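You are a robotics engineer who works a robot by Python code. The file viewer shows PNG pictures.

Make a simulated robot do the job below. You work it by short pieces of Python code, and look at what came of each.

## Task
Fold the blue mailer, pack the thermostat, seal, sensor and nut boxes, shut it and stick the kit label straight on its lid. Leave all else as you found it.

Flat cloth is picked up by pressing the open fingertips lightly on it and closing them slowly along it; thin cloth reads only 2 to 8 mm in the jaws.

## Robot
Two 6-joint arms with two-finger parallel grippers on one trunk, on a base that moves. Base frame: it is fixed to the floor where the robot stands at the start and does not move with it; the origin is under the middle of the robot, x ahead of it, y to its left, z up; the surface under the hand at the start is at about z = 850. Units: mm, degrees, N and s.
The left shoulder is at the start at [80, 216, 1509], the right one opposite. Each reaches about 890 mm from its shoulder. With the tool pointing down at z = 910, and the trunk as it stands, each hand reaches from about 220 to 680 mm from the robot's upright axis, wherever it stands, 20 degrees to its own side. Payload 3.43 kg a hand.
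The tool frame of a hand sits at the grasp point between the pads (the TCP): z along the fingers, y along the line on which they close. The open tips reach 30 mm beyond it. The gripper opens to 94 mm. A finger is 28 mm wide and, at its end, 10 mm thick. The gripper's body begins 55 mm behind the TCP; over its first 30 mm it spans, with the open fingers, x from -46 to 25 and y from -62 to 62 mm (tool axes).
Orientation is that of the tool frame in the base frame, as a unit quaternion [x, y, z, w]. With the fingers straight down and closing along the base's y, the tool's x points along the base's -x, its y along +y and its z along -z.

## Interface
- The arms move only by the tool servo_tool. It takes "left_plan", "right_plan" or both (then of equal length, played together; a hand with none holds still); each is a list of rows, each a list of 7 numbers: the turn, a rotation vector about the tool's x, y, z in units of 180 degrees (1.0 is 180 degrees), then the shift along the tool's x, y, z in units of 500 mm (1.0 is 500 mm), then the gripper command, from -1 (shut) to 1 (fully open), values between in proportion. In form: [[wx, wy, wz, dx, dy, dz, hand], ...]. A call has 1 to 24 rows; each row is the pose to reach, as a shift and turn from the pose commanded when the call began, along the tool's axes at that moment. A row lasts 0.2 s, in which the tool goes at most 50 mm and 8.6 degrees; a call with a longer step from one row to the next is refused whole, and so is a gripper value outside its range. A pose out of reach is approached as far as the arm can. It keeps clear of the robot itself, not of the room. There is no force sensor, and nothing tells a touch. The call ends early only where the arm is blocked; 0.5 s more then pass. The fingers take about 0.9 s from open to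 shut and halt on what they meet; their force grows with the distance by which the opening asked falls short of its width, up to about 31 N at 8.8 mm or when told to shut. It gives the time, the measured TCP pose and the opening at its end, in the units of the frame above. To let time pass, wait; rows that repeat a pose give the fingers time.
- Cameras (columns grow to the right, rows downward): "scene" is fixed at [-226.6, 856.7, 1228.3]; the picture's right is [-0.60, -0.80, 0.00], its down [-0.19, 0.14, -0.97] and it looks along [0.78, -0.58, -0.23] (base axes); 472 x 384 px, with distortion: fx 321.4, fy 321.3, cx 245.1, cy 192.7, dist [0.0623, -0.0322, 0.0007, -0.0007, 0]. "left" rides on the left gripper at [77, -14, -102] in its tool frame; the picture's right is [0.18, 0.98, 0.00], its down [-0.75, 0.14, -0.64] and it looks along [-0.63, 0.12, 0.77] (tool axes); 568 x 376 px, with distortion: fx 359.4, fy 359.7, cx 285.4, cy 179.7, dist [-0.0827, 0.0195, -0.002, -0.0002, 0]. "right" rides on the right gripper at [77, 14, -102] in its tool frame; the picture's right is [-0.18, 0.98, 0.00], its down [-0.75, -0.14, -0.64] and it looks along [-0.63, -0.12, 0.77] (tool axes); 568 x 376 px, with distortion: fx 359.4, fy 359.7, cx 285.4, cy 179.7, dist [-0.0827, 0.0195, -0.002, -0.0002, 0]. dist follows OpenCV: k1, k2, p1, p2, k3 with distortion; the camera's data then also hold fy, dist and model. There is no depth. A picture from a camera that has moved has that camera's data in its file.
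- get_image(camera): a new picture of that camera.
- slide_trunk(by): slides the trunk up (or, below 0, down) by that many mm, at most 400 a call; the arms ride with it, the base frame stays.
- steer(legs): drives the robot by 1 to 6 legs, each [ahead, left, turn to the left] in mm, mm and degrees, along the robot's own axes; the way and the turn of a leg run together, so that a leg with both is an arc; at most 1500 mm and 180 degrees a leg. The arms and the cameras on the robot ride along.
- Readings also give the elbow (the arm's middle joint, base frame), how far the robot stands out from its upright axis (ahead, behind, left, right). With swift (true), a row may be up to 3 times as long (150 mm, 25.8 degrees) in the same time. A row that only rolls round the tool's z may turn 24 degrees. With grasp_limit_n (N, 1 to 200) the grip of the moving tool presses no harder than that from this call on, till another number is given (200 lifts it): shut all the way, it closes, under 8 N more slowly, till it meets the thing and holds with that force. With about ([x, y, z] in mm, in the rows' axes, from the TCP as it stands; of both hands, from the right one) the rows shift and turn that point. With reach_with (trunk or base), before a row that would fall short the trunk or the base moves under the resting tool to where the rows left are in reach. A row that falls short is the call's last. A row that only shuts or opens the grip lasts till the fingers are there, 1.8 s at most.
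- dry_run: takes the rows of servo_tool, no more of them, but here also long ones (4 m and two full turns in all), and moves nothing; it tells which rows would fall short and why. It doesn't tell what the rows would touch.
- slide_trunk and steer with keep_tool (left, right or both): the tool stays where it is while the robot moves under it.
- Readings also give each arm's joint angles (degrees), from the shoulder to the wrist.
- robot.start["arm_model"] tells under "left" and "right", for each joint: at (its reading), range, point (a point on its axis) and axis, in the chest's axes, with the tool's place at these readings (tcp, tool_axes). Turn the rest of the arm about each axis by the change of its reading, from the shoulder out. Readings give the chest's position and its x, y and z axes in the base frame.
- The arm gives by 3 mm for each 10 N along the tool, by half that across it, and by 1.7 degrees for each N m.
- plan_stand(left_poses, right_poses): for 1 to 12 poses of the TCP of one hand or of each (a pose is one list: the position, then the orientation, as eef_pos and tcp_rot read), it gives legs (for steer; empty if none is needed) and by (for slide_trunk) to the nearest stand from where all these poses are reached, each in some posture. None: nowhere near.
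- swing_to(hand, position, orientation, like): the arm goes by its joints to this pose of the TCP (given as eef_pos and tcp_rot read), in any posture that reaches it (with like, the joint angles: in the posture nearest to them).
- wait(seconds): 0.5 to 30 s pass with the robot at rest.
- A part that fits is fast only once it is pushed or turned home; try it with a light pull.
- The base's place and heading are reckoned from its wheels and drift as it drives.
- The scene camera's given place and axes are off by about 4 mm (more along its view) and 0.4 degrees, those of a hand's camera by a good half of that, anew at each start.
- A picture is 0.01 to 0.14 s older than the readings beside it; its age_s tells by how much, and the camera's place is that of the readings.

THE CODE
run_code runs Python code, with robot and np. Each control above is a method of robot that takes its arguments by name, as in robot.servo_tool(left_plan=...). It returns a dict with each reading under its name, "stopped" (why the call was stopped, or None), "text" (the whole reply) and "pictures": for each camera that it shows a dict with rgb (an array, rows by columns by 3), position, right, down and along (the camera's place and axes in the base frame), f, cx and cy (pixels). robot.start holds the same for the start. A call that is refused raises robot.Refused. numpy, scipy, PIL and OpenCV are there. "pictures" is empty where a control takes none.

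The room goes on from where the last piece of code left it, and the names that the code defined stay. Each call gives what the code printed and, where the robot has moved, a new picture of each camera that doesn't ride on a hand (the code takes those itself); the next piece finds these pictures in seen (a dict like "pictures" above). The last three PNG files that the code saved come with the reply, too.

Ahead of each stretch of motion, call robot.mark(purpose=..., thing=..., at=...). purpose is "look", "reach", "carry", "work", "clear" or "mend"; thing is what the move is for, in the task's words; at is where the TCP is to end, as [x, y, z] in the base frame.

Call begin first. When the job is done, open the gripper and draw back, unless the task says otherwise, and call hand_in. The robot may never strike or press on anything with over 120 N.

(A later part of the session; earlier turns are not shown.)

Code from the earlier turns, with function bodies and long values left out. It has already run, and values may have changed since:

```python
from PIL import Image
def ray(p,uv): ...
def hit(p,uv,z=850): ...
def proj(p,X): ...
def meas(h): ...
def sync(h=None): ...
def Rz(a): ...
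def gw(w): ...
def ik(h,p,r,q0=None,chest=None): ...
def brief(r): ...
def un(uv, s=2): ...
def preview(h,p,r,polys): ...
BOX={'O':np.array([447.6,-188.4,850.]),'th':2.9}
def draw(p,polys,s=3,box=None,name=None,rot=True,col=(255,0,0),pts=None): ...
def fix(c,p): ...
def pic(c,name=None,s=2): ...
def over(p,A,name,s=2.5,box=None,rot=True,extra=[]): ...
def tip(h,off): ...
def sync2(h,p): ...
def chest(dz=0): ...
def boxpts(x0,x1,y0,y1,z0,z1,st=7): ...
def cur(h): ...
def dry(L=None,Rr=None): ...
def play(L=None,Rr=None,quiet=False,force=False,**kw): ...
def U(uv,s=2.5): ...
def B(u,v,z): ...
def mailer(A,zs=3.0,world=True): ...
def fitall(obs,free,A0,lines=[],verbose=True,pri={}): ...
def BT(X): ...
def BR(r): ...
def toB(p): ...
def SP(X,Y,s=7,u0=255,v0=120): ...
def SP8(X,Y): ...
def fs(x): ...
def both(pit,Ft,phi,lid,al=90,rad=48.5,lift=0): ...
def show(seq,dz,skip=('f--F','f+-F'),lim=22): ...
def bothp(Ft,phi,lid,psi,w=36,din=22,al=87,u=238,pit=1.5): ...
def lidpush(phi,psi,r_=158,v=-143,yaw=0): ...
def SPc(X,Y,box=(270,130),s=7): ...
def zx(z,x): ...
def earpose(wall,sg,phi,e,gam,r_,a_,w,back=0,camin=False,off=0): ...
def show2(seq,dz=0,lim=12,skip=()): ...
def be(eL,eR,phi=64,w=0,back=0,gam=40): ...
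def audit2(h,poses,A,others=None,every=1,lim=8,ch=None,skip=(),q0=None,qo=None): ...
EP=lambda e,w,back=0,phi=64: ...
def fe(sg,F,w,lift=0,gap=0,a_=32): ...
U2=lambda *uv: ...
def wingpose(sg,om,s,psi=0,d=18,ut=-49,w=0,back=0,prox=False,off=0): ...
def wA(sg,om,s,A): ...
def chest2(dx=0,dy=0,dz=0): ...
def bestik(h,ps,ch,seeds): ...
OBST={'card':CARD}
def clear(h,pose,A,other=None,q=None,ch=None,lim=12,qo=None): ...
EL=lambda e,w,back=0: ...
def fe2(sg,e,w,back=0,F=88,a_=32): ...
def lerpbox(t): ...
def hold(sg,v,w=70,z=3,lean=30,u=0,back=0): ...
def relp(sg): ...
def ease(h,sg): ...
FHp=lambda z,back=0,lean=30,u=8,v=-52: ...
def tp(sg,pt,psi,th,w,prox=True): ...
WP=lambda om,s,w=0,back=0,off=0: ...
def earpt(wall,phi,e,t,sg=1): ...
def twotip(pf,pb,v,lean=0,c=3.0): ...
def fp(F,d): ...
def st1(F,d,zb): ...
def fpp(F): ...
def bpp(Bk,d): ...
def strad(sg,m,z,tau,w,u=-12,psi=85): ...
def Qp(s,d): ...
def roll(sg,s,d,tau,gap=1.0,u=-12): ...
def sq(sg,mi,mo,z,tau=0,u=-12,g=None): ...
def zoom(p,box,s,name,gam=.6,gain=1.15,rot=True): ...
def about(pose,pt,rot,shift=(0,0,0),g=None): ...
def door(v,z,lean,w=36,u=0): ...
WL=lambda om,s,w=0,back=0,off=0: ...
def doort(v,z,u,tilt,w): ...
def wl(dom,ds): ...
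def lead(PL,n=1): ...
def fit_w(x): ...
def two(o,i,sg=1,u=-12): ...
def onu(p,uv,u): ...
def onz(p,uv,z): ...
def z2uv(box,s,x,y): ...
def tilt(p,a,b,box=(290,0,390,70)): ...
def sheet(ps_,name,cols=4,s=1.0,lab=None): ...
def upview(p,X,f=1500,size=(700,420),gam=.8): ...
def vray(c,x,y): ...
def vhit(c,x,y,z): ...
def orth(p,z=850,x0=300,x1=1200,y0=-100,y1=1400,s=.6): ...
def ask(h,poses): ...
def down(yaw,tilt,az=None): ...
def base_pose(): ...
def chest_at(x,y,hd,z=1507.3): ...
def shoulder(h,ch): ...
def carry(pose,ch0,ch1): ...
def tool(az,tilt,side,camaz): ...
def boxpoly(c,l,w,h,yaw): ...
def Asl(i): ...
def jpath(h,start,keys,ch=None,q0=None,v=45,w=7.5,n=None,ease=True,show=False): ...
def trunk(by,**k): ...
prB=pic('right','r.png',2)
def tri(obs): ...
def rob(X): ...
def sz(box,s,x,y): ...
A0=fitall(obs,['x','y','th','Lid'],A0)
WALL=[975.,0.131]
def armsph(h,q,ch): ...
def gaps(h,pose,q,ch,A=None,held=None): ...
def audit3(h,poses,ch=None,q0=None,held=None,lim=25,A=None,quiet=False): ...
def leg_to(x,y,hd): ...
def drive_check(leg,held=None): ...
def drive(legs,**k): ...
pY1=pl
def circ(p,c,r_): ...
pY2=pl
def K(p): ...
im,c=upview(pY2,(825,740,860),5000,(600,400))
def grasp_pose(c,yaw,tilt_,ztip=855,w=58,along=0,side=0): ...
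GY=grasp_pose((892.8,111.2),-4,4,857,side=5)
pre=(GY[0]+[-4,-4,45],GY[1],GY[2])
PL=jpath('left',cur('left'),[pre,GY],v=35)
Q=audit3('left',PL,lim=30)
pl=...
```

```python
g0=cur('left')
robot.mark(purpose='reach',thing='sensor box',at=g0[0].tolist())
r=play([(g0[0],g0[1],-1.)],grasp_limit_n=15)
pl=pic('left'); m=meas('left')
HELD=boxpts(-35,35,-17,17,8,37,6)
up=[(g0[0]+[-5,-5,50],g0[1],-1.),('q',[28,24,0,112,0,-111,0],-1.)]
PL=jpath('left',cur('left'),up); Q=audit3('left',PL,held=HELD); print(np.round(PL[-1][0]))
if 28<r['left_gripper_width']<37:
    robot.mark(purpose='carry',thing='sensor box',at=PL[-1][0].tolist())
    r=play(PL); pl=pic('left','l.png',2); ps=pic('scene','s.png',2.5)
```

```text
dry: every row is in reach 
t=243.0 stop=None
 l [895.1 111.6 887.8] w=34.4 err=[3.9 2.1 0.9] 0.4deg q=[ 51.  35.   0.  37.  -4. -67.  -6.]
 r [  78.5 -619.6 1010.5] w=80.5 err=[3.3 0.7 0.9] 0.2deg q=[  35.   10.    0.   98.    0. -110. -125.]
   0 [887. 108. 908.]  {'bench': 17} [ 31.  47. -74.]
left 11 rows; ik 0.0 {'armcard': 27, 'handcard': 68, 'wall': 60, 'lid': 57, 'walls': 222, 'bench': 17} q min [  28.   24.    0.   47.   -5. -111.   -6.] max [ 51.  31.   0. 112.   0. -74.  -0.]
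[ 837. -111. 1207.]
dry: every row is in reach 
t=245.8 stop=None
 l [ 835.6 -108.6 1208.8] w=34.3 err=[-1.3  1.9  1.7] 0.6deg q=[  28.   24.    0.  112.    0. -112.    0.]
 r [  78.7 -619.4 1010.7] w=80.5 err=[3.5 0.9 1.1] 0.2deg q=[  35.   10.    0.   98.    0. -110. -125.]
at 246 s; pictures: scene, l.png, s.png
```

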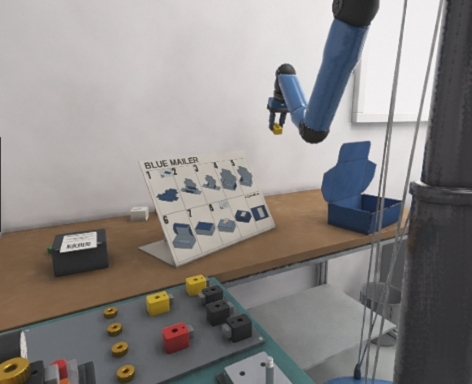

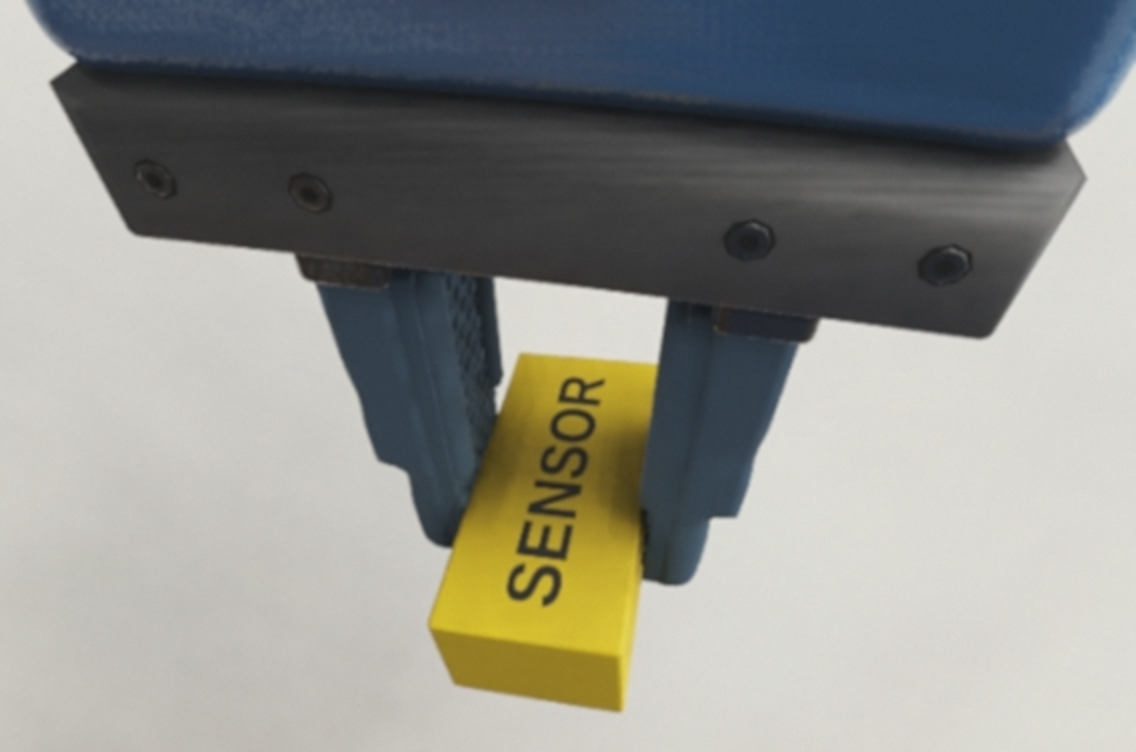

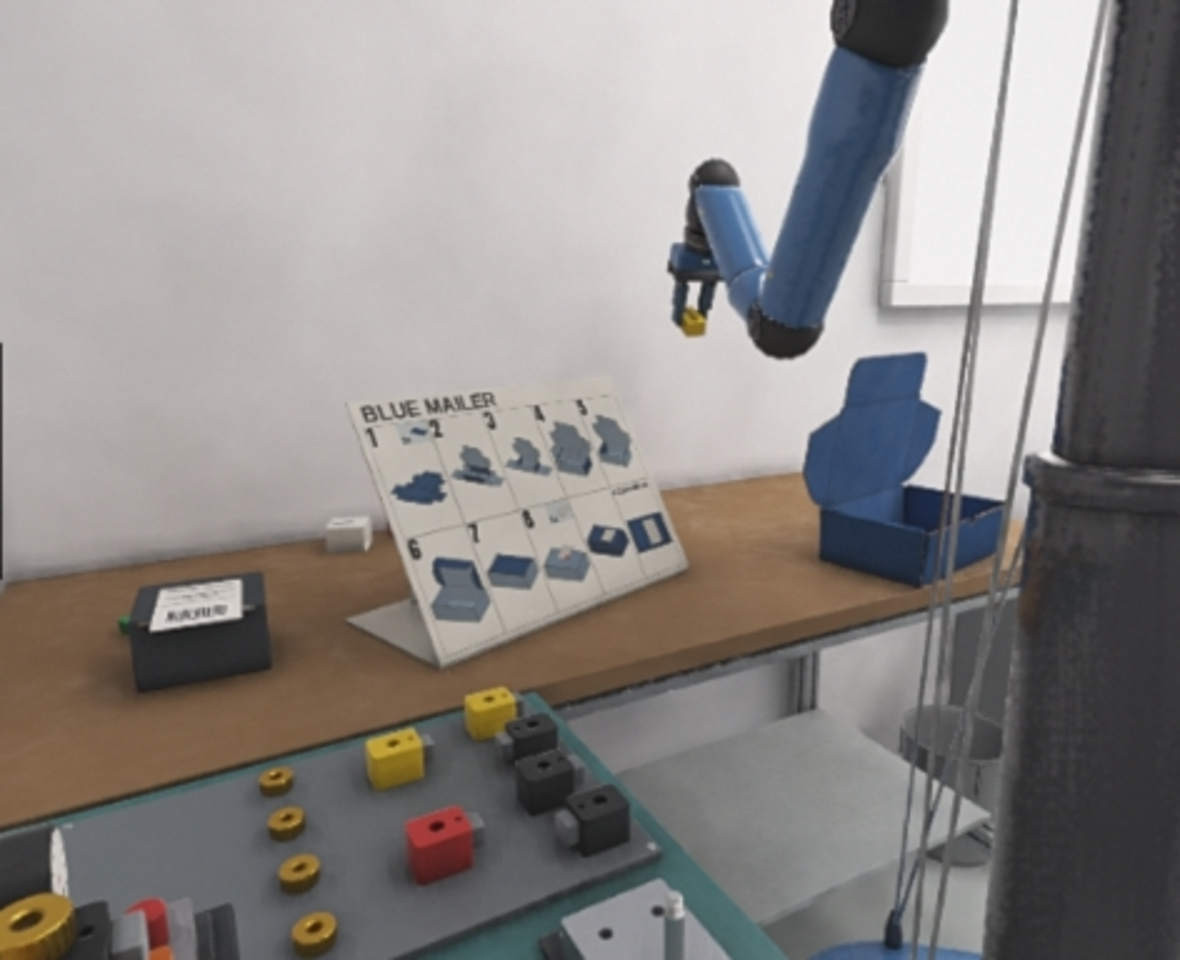

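```python
s0=fix('scene',robot.start['pictures']['scene']); b0=np.array([-2.9,.8,.2]); b1=base_pose()
def rframe(p,b):
    c=dict(p); Ri=Rz(-b[2]); c['position']=Ri.apply(np.array(p['position'])-[b[0],b[1],0])
    for k in('right','down','along'): c[k]=Ri.apply(p[k])
    return c
cs0=rframe(s0,b0); cs1=rframe(ps,b1); cA=rframe(prB,np.array([-158.9,-188.3,-.7]))
for n,X in [('FL',(209,180,205)),('FR',(129,-123,205)),('BR',(-279,-68,205))]:
    print(n,np.round(proj(cs0,np.array([X],float))*2),np.round(proj(cs1,np.array([X],float))*2.5))
def plane(c,a,b_,s,rot=False):
    f=(lambda x: un(x,s)) if rot else (lambda x: np.array([[(x[0]+.5)/s-.5,(x[1]+.5)/s-.5]]))
    n=np.cross(ray(c,f(a))[0],ray(c,f(b_))[0]); n/=np.linalg.norm(n); return n,n@c['position']
def line_at(p1,p2,z):
    return np.round(np.linalg.solve(np.array([p1[0],p2[0],[0,0,1]]),[p1[1],p2[1],z]))
PA=plane(cs0,(760,765),(943,290),2); PB=plane(cs0,(872,765),(943,635),2)
P1=plane(cs1,(897,915),(968,380),2.5); P1b=plane(cs1,(899,915),(1015,545),2.5); P2=plane(cs1,(915,958),(1015,5),2.5); P3=plane(cs1,(935,958),(1102,5),2.5)
for n1,p1 in (('A',PA),('B',PB)):
    for n2,p2 in (('1',P1),('1b',P1b),('2',P2),('3',P3)): print(n1,n2,[line_at(p1,p2,z)[:2].tolist() for z in (220,850,1500)])
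def sp(x,y,s=2.5): return np.array([[(x+.5)/s-.5,(y+.5)/s-.5]])
print('green top edge',[np.round(hit(ps,sp(*x),850)[0][:2]).tolist() for x in [(530,690),(650,820),(783,958)]])
print('bench edge',[np.round(hit(ps,sp(*x),850)[0][:2]).tolist() for x in [(530,683),(750,630),(920,590)]])
```

```text
FL [[689. 962.]] [[842. 979.]]
FR [[847. 882.]] [[1080. 1065.]]
BR [[1141. 1124.]] [[1157. 1439.]]
A 1 [[233.0, 109.0], [104.0, 113.0], [-30.0, 117.0]]
A 1b [[229.0, 121.0], [127.0, 41.0], [21.0, -40.0]]
A 2 [[244.0, 73.0], [108.0, 99.0], [-32.0, 126.0]]
A 3 [[254.0, 42.0], [126.0, 45.0], [-7.0, 47.0]]
B 1 [[135.0, 131.0], [-19.0, 141.0], [-178.0, 151.0]]
B 1b [[132.0, 154.0], [-12.0, 89.0], [-160.0, 22.0]]
B 2 [[140.0, 96.0], [-17.0, 127.0], [-180.0, 159.0]]
B 3 [[143.0, 75.0], [-11.0, 85.0], [-171.0, 95.0]]
green top edge [[414.0, 485.0], [188.0, 519.0], [46.0, 536.0]]
bench edge [[427.0, 478.0], [387.0, 205.0], [346.0, -70.0]]
at 246 s; pictures: none, as the robot has not moved
```

```python
def absleg(r):
    if not r.get('legs'): return r
    b=base_pose(); l=r['legs']; d=Rz(b[2]).apply([l[0][0],l[0][1],0]); return np.round([b[0]+d[0],b[1]+d[1],b[2]+sum(x[2] for x in l)]),r['by']
for X in [(988,468,890),(1002,362,885),(1020,470,900),(1020,400,900),(960,560,890),(822,738,885)]:
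    for tl in (0,15): print(X,tl,absleg(ask('left',[(X,down(5,tl))])))
zr=866; RED=[hit(pY1,U(x),zr)[0] for x in [(706,549),(775,573),(765,638),(685,607)]]; print('red',np.round(RED),np.round(hit(pY1,U((755,650)),850)),np.round(hit(pY1,U((683,617)),850)))
for zw in (888,892,896): print('white',zw,np.round([hit(pY1,U(x),zw)[0][:2] for x in [(718,429),(775,473),(735,505),(679,461)]]).tolist())
print(np.round([hit(pY1,U(x),850)[0][:2] for x in [(719,538),(661,493)]]))
```

```text
(988, 468, 890) 0 {'legs': None, 'by': None}
(988, 468, 890) 15 (array([152., 191., -48.]), -400.0)
(1002, 362, 885) 0 {'legs': None, 'by': None}
(1002, 362, 885) 15 (array([152., 191., -48.]), -400.0)
(1020, 470, 900) 0 {'legs': None, 'by': None}
(1020, 470, 900) 15 (array([152., 191., -48.]), -400.0)
(1020, 400, 900) 0 {'legs': None, 'by': None}
(1020, 400, 900) 15 (array([152., 191., -48.]), -400.0)
(960, 560, 890) 0 {'legs': None, 'by': None}
(960, 560, 890) 15 (array([152., 191., -48.]), -400.0)
(822, 738, 885) 0 (array([152., 191., -48.]), -400.0)
(822, 738, 885) 15 (array([152., 191., -33.]), -400.0)
red [[ 979.  395.  866.]
 [1033.  394.  866.]
 [1023.  332.  866.]
 [ 966.  337.  866.]] [[1024.  334.  850.]] [[971. 343. 850.]]
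white 888 [[977.0, 503.0], [1024.0, 475.0], [991.0, 424.0], [947.0, 450.0]]
white 892 [[975.0, 498.0], [1022.0, 470.0], [989.0, 419.0], [946.0, 445.0]]
white 896 [[973.0, 492.0], [1020.0, 465.0], [987.0, 414.0], [944.0, 440.0]]
[[996. 428.]
 [948. 455.]]
at 246 s; pictures: scene
```

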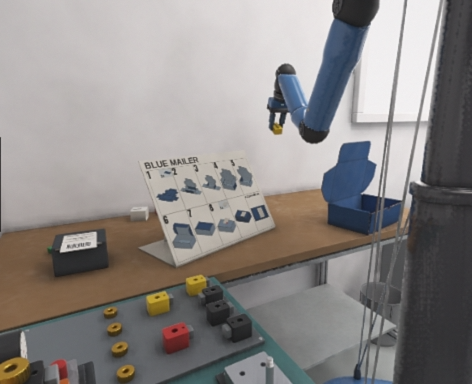

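```python
leg=leg_to(186,234,-55); print(leg); CH2=drive_check(leg,HELD)
for nm,c,yaw,zt in [('red',(1001,367),-7,853),('white',(986.5,467),-32,866)]:
    for tl in (4,8,12,16):
        for dz in (0,-20,-40,-60):
            rr=tool(10,tl,0,yaw+180); g=(np.array([c[0],c[1],zt+9.])-rr.apply([0,0,21]),rr,gw(78)); ch=(CH2[0]+[0,0,dz],CH2[1])
            q,e=ik('left',g[0],g[1],[60,40,0,35,0,-60,0],ch); G=gaps('left',g,q,ch)
            if e<1 and G['armcard']>5: print(nm,tl,dz,np.round(q),int(G['armcard']),int(G['wall']))
```

```text
[-170.89337190165793, 194.23768614629296, -7.0]
left 13 rows; ik 0.0 {'armcard': 95, 'handcard': 129, 'wall': 90, 'lid': 58, 'walls': 222, 'bench': 289} q min [  28.   24.    0.  112.    1. -112.    0.] max [  28.   24.    0.  112.    1. -112.    0.]
right 13 rows; ik 0.0 {'armcard': 593, 'handcard': 707, 'wall': 749, 'lid': 383, 'walls': 285, 'bench': 230} q min [  35.   10.    0.   98.    0. -111. -125.] max [  35.   10.    0.   98.    0. -111. -125.]
end [ 185.  237. 1505.] left tcp [ 865.   62. 1209.]
red 4 -60 [ 62.  50.   0.  19.  -0. -64. -14.] 45 5
red 8 -40 [ 62.  46.   0.  22.  -1. -60. -14.] 35 10
red 12 -20 [ 62.  44.   0.  22.  -1. -53. -14.] 33 16
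red 16 0 [ 62.  46.   0.  12.  -1. -42. -13.] 46 21
white 4 -60 [ 72.  49.   0.  22.   0. -67. -49.] 46 12
white 8 -40 [ 72.  46.   0.  25.   1. -63. -50.] 37 17
white 8 -60 [ 72.  42.   0.  36.   1. -70. -49.] 6 17
white 12 -20 [ 72.  43.   0.  26.   2. -57. -51.] 34 23
white 16 0 [ 72.  42.   0.  23.   3. -49. -52.] 36 29
at 246 s; pictures: none, as the robot has not moved
```

```python
robot.mark(purpose='carry',thing='sensor box',at=[865,62,1209])
r=drive([leg]); brief(r)
pl=pic('left'); ps=pic('scene','s.png',2.5); pr=pic('right','r.png',2)
sync2('left',pl); sync('right')
```

```text
base [188.4 238.6 -54.7] t 248.6 stopped None
t=248.6 stop=None
 l [ 869.6   72.1 1209. ] w=34.3 err=[-0.2  4.2  1.3] 0.4deg q=[  28.   24.    0.  112.    0. -112.    0.]
 r [  56.4 -350.8 1011.9] w=80.5 err=[1.6 0.9 1.2] 0.1deg q=[  35.   10.    0.   98.    0. -110. -125.]
reading vs picture [-0.6  0.2 -0.7] [-0.  -0.   0.1]
at 249 s; pictures: scene, s.png, r.png
```

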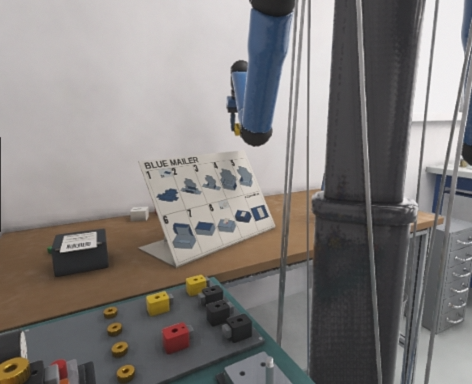

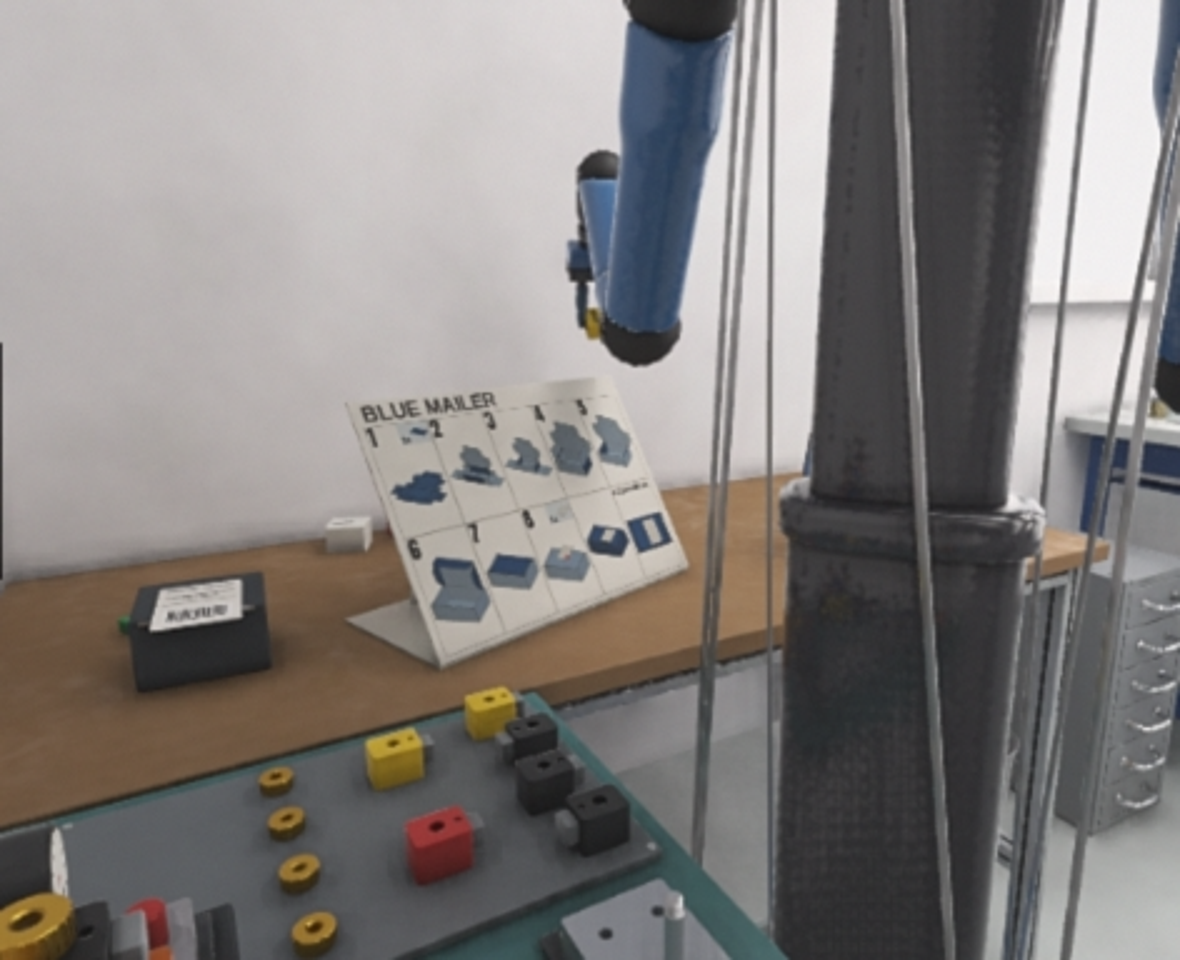

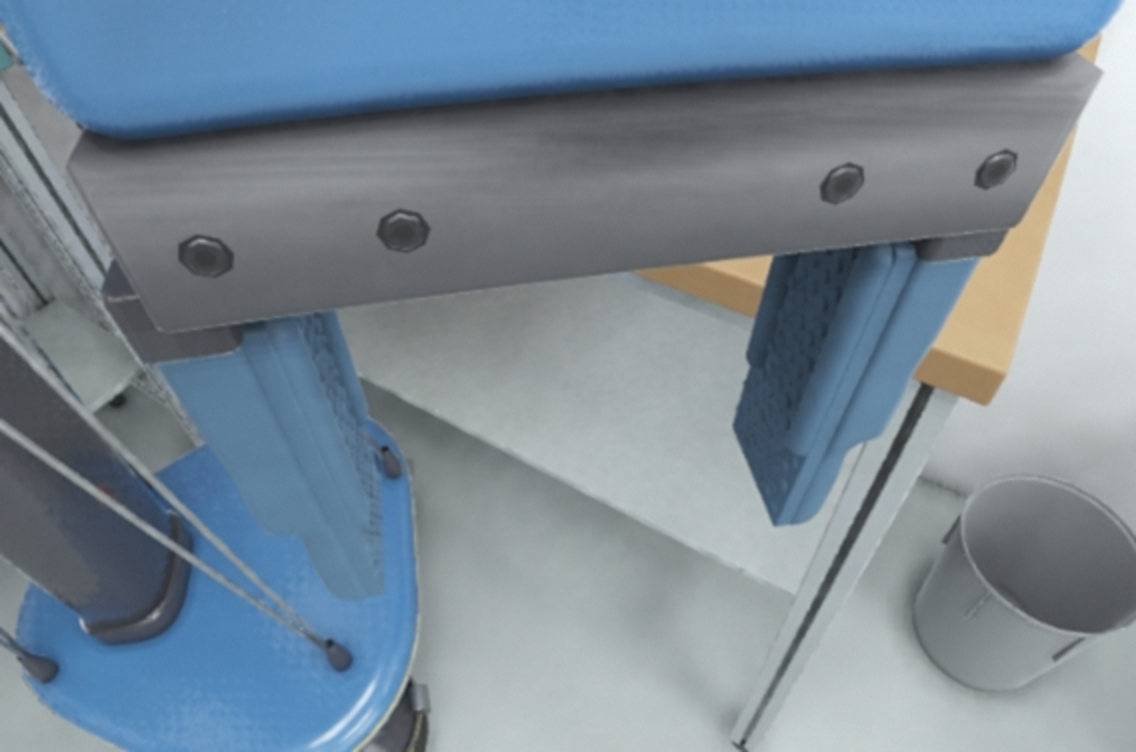

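```python
BOX['O']=BOX['O']+[6,3,0]
def boxtool(u,v,z,camaz,tilt_,w,side=0):
    """fingertip middle at box (u,v,z); camera toward box azimuth camaz; fingers lean away from the camera by tilt_"""
    rr=tool(BOX['th']+camaz+180,tilt_,side,BOX['th']+camaz); return (B(u,v,z)-rr.apply([0,0,30]),rr,gw(w) if w>0 else -1.)
LK=boxtool(-36,-10,150,90,10,0)
PL=jpath('left',cur('left'),[('q',[-8,29,0,112,0,-111,0],-1.),('q',[-37,22,0,110,0,-109,-5],-1.),LK])
Q=audit3('left',PL,held=HELD,lim=35); dry(PL,None)
Image.fromarray(preview('left',LK[0],LK[1],[v for k,v in mailer(A0).items() if k in('F','Bk','oL','oR','base')])).save('a.png')
```

```text
18 [ 406. -189. 1030.]  {'lid': 34} [ 17.  91. -98.]
left 19 rows; ik 0.0 {'armcard': 97, 'handcard': 135, 'wall': 90, 'lid': 34, 'walls': 68, 'bench': 137} q min [ -37.   17.    0.   91.   -1. -112.   -5.] max [ 26.  29.   0. 112.   0. -98.   5.]
dry: every row is in reach
at 249 s; pictures: scene, a.png
```

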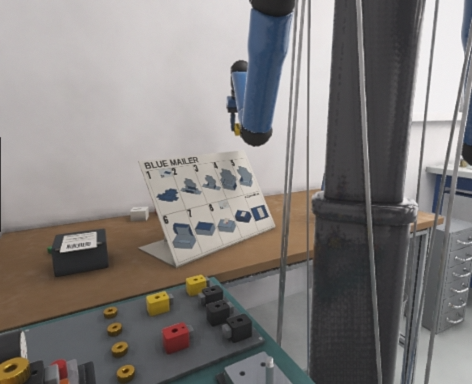

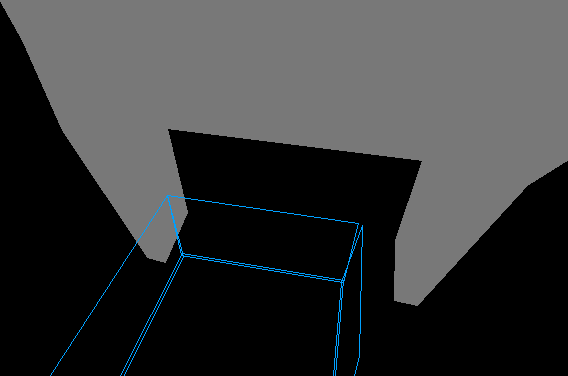

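```python
robot.mark(purpose='carry',thing='sensor box',at=LK[0].tolist())
r=play(PL); pl=pic('left'); sync2('left',pl); over(pl,A0,'l.png');
```

```text
dry: every row is in reach 
t=253.2 stop=None
 l [ 404.6 -191.7 1028. ] w=34.3 err=[-1.3 -2.4 -1.5] 0.4deg q=[-36.  17.   0.  90.  -1. -98.   5.]
 r [  56.3 -351.9 1010.3] w=80.5 err=[-0.1 -1.1 -1.6] 0.2deg q=[  35.   10.    0.   98.    0. -110. -125.]
reading vs picture [ 0.1 -1.7 -0.7] [ 0.  -0.1 -0. ]
at 253 s; pictures: scene, l.png
```

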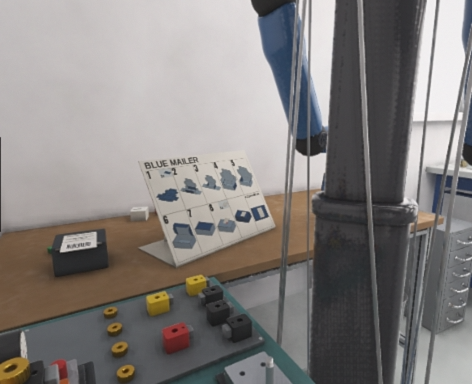

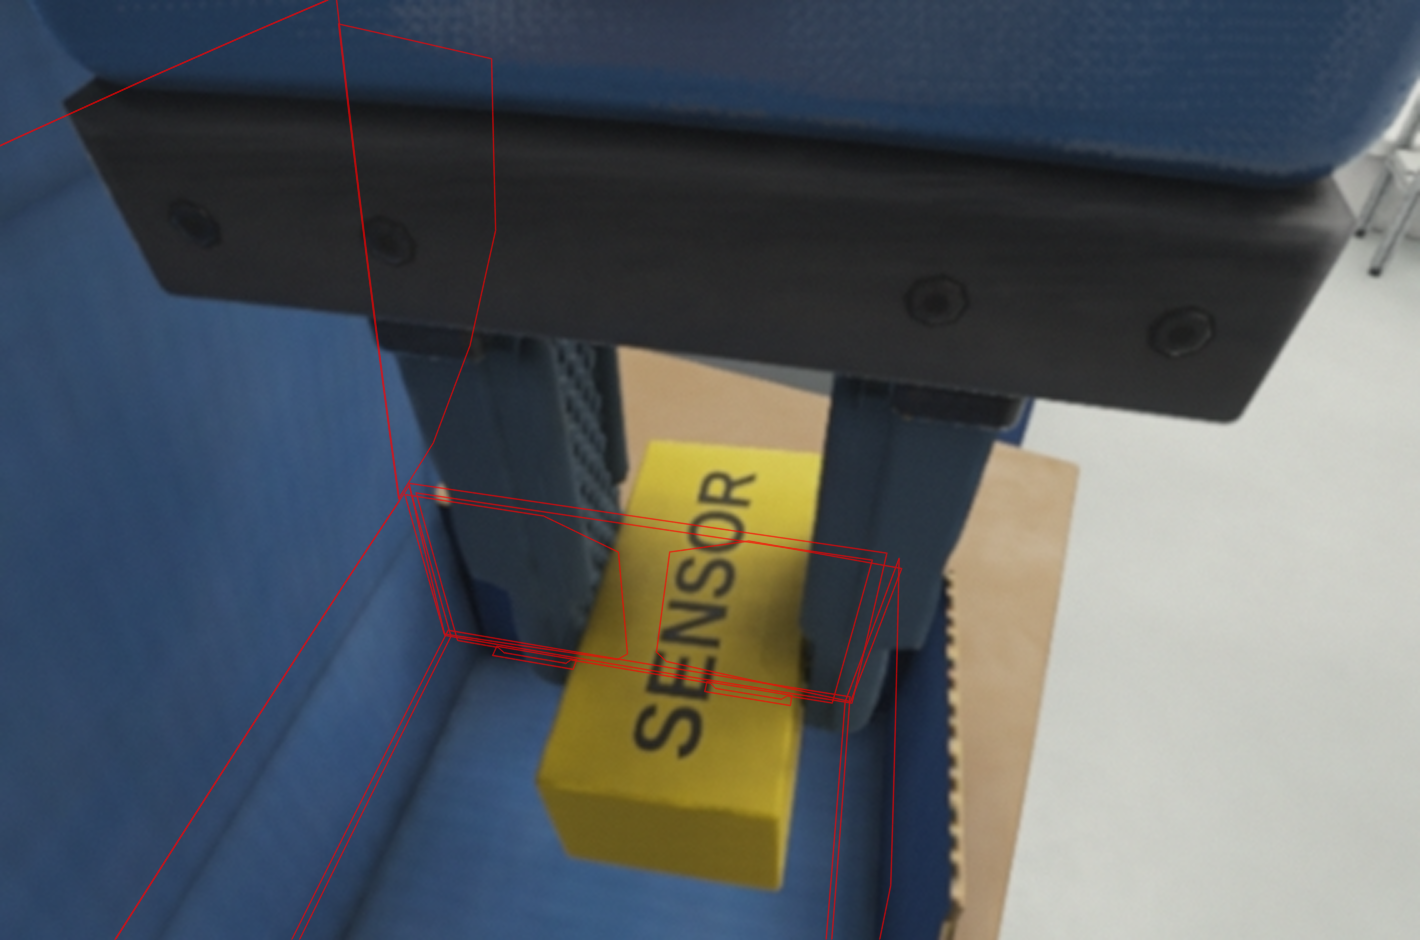

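```python
zoom(pl,(150,0,530,230),3.6,'z.png',gam=.55)
obs=[(pl,U((478,652)),None,(76,-106.5,3))]
lines=[(pl,U((340,935)),'base',1,2),(pl,U((420,770)),'base',1,2),(pl,U((165,930)),'Bk',2,3),(pl,U((330,665)),'Bk',2,3),(pl,U((945,600)),'F',2,6),(pl,U((950,860)),'F',2,6),(pl,U((882,900)),'base',0,3)]
A0=fitall(obs,['x','y','th','F','Bk'],A0,lines,pri={'F':3,'Bk':3})
over(pl,A0,'l.png');
```

```text
{'x': 428.0, 'y': -183.5, 'th': 4.0, 'F': 85.4, 'Bk': 85.2} res [ 0.1  0.   0.2 -0.1 -0.2  0.  -0.4  0.3 -0.3]
at 253 s; pictures: z.png, l.png
```

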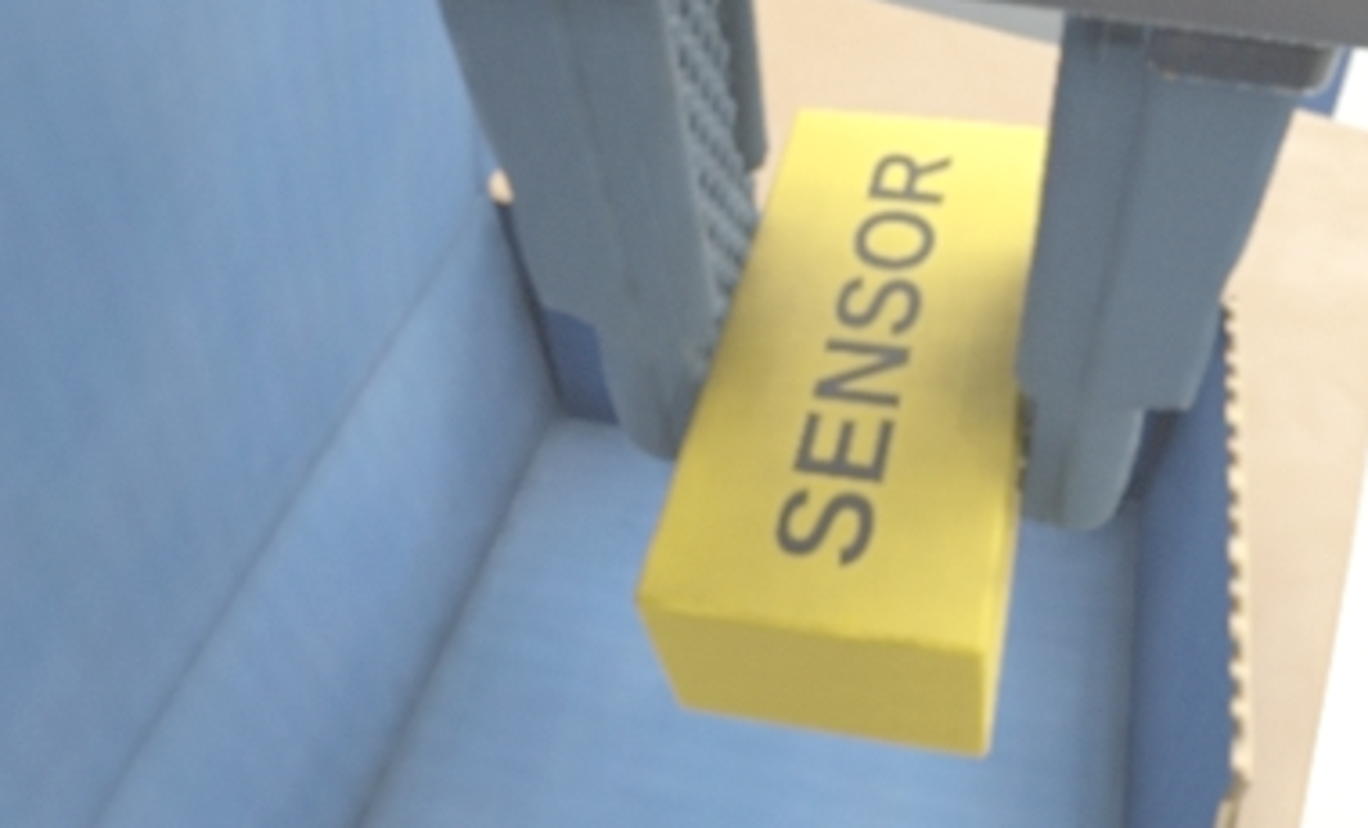

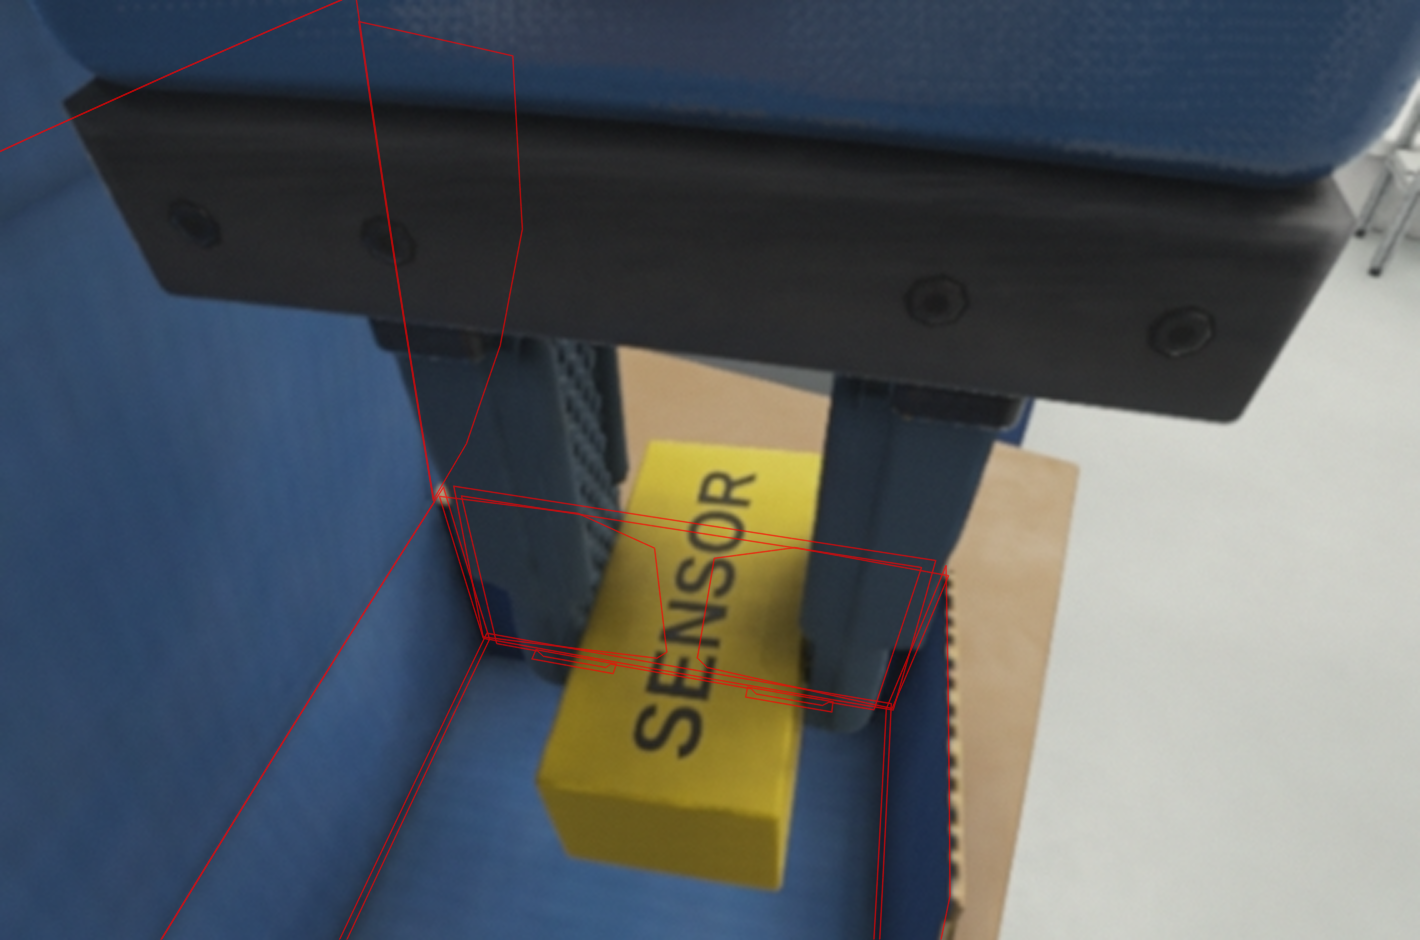

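```python
PS=boxtool(-30,-40,11.5,90,4,0)
PL=jpath('left',cur('left'),[boxtool(-30,-38,80,90,5,0),PS],v=40)
audit3('left',PL,held=HELD,lim=12)
robot.mark(purpose='carry',thing='sensor box',at=PS[0].tolist())
r=play(PL); pl=pic('left'); over(pl,A0,'l.png'); print(np.round(tip('left',(0,0,30)),1))
DR=np.array([-10.,-2,0])   # rough drift since the last stand
OBST['card']=OBST['card']+DR; WALL[0]-=10
sh=shoulder('left',chest()); print(np.round(sh))
def radial(az,r_,z,tl,camaz,w): return (np.r_[sh[:2],0]+Rz(az).apply([r_,0,z]),tool(az,tl,0,camaz),gw(w))
REDc=np.array([1001,367.])+DR[:2]; az=np.degrees(np.arctan2(*(REDc-sh[:2])[::-1])); rr_=np.linalg.norm(REDc-sh[:2]); print(az,rr_)
```

```text
4 [ 401. -223.  891.]  {'bench': 2} [ 29.  47. -72.]
left 5 rows; ik 0.0 {'armcard': 262, 'handcard': 331, 'wall': 493, 'lid': 38, 'walls': 19, 'bench': 2} q min [-36.  19.   0.  47.  -1. -96.   5.] max [-36.  29.   0.  85.  -0. -72.   5.]
dry: every row is in reach 
t=255.4 stop=None
 l [ 403.7 -224.8  892. ] w=33.6 err=[ 3.  -1.4  0.6] 0.6deg q=[-36.  29.   0.  47.  -1. -72.   6.]
 r [  56.1 -351.8 1010.4] w=80.5 err=[-0.3 -1.  -1.5] 0.0deg q=[  35.   10.    0.   98.    0. -110. -125.]
[-26.9 -41.7  12.1]
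[ 407.  299. 1506.]
6.432613545211029 587.3697185306976
at 255 s; pictures: scene, l.png
```

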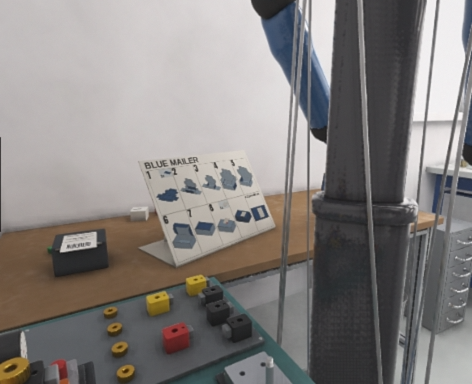

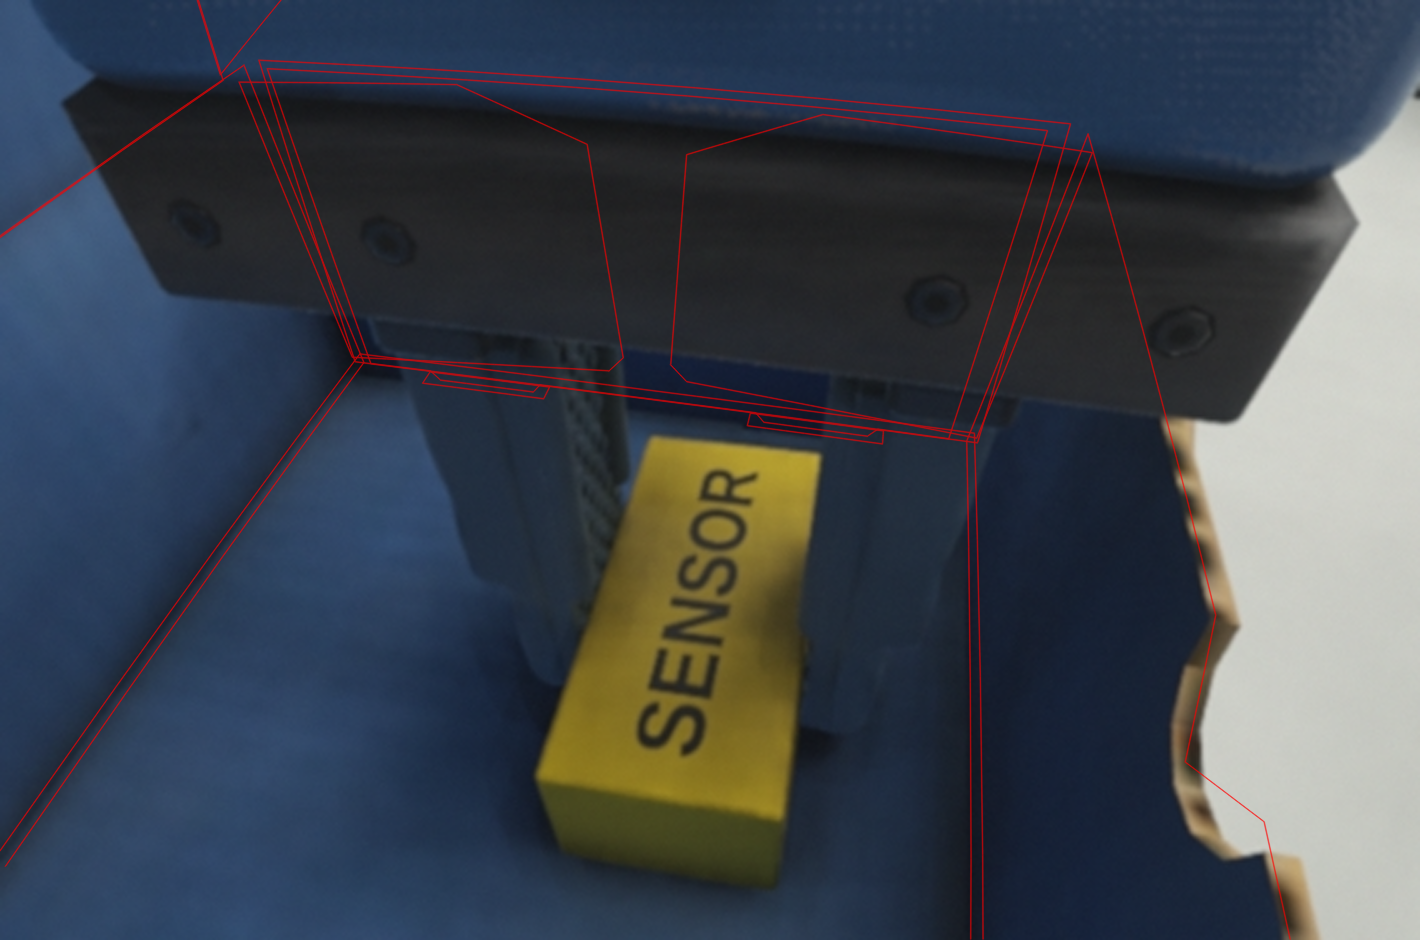

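```python
c0=cur('left'); g46=gw(47)
rel=[(c0[0],c0[1],g46),(c0[0],c0[1],g46)]
keys=[boxtool(-30,-36,70,90,5,47),boxtool(-36,-30,150,90,10,52),('q',[-36,22,0,110,0,-109,0],gw(66)),('q',[-8,29,0,112,0,-111,0],gw(78)),('q',[38,31,0,107,0,-111,-5],gw(78)),radial(az,558,1130,9,174,78),radial(az,570,1060,3,173,78),radial(az,574,995,3,173,78)]
PL=rel+jpath('left',rel[-1],keys)
Q=audit3('left',PL,lim=40); dry(PL,None)
```

```text
0 [ 401. -223.  891.]  {'walls': 10, 'bench': 10} [ 29.  47. -72.]
   1 [ 401. -223.  891.]  {'walls': 10, 'bench': 10} [ 29.  47. -72.]
   2 [ 401. -222.  913.]  {'walls': 12, 'bench': 32} [ 27.  55. -78.]
   3 [ 400. -218.  957.]  {'walls': 19} [ 24.  68. -86.]
   9 [ 433. -217. 1199.]  {'lid': 36} [  24.  111. -110.]
   10 [ 475. -219. 1213.]  {'lid': 38} [  25.  111. -110.]
   24 [ 931.  127. 1245.]  {'wall': 37} [  31.  107. -111.]
   25 [ 944.  168. 1240.]  {'wall': 32} [  31.  106. -111.]
   26 [ 955.  210. 1230.]  {'wall': 30} [  31.  104. -111.]
   27 [ 962.  251. 1218.]  {'wall': 32} [  31.  102. -111.]
   28 [ 965.  291. 1201.]  {'wall': 35} [  32.   99. -110.]
   29 [ 966.  329. 1179.]  {'wall': 37} [  32.   94. -110.]
   30 [ 963.  358. 1147.]  {'wall': 36} [  32.   88. -109.]
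   31 [ 966.  362. 1104.]  {'wall': 29} [  34.   78. -106.]
   32 [ 974.  363. 1061.]  {'wall': 19} [ 36.  67. -99.]
   33 [ 976.  363. 1017.]  {'wall': 16} [ 36.  58. -92.]
   34 [978. 364. 995.]  {'wall': 15} [ 37.  53. -87.]
left 35 rows; ik 0.0 {'armcard': 49, 'handcard': 167, 'wall': 15, 'lid': 36, 'walls': 10, 'bench': 10} q min [ -37.   20.    0.   47.   -1. -111.  -13.] max [ 61.  37.   0. 112.   0. -72.   6.]
dry: every row is in reach
at 255 s; pictures: scene
```

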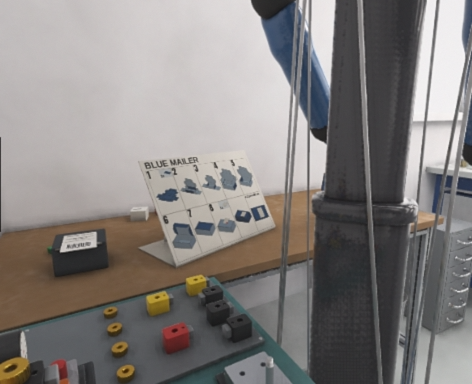

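```python
keys=[boxtool(-30,-36,70,90,5,47),boxtool(-38,-30,150,90,10,52),('q',[-37,22,0,110,0,-109,0],gw(66)),('q',[-8,29,0,113,0,-111,0],gw(78)),('q',[38,28,0,109,0,-112,-5],gw(78)),radial(az,548,1135,9,174,78),radial(az,558,1065,2,173,78),radial(az,562,1005,1,173,78)]
PL=rel+jpath('left',rel[-1],keys)
Q=audit3('left',PL[8:],lim=25)
if min(min(gaps('left',k,q,None)[n] for n in('armcard','wall')) for k,q in zip(PL[8:],Q))>22:
    robot.mark(purpose='reach',thing='seal box',at=PL[-1][0].tolist())
    r=play(PL); pl=pic('left'); sync2('left',pl); pR1=pl
    draw(pl,boxpoly(REDc,56,60,14,-7)+boxpoly(np.array([986.5,467])+DR[:2],54,61,35,-32),2.5,None,'l.png'); ps=pic('scene'); zoom(ps,(120,60,300,240),5,'s.png',rot=False,gam=.9,gain=1.05)
```

```text
left 26 rows; ik 0.0 {'armcard': 45, 'handcard': 150, 'wall': 25, 'lid': 44, 'walls': 221, 'bench': 124} q min [ -37.   22.    0.   58.   -0. -112.  -13.] max [ 61.  35.   0. 113.   0. -92.   0.]
dry: every row is in reach 
t=264.0 stop=None
 l [ 964.5  364.6 1007.3] w=77.7 err=[-1.3  2.4  2.3] 0.4deg q=[ 61.  34.   0.  59.   0. -93. -13.]
 r [  56.5 -351.8 1010.5] w=80.5 err=[ 0.1 -1.  -1.4] 0.2deg q=[  35.   10.    0.   98.    0. -110. -125.]
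reading vs picture [ 1.3 -0.1  1.3] [-0.   0.   0.1]
at 264 s; pictures: scene, l.png, s.png
```

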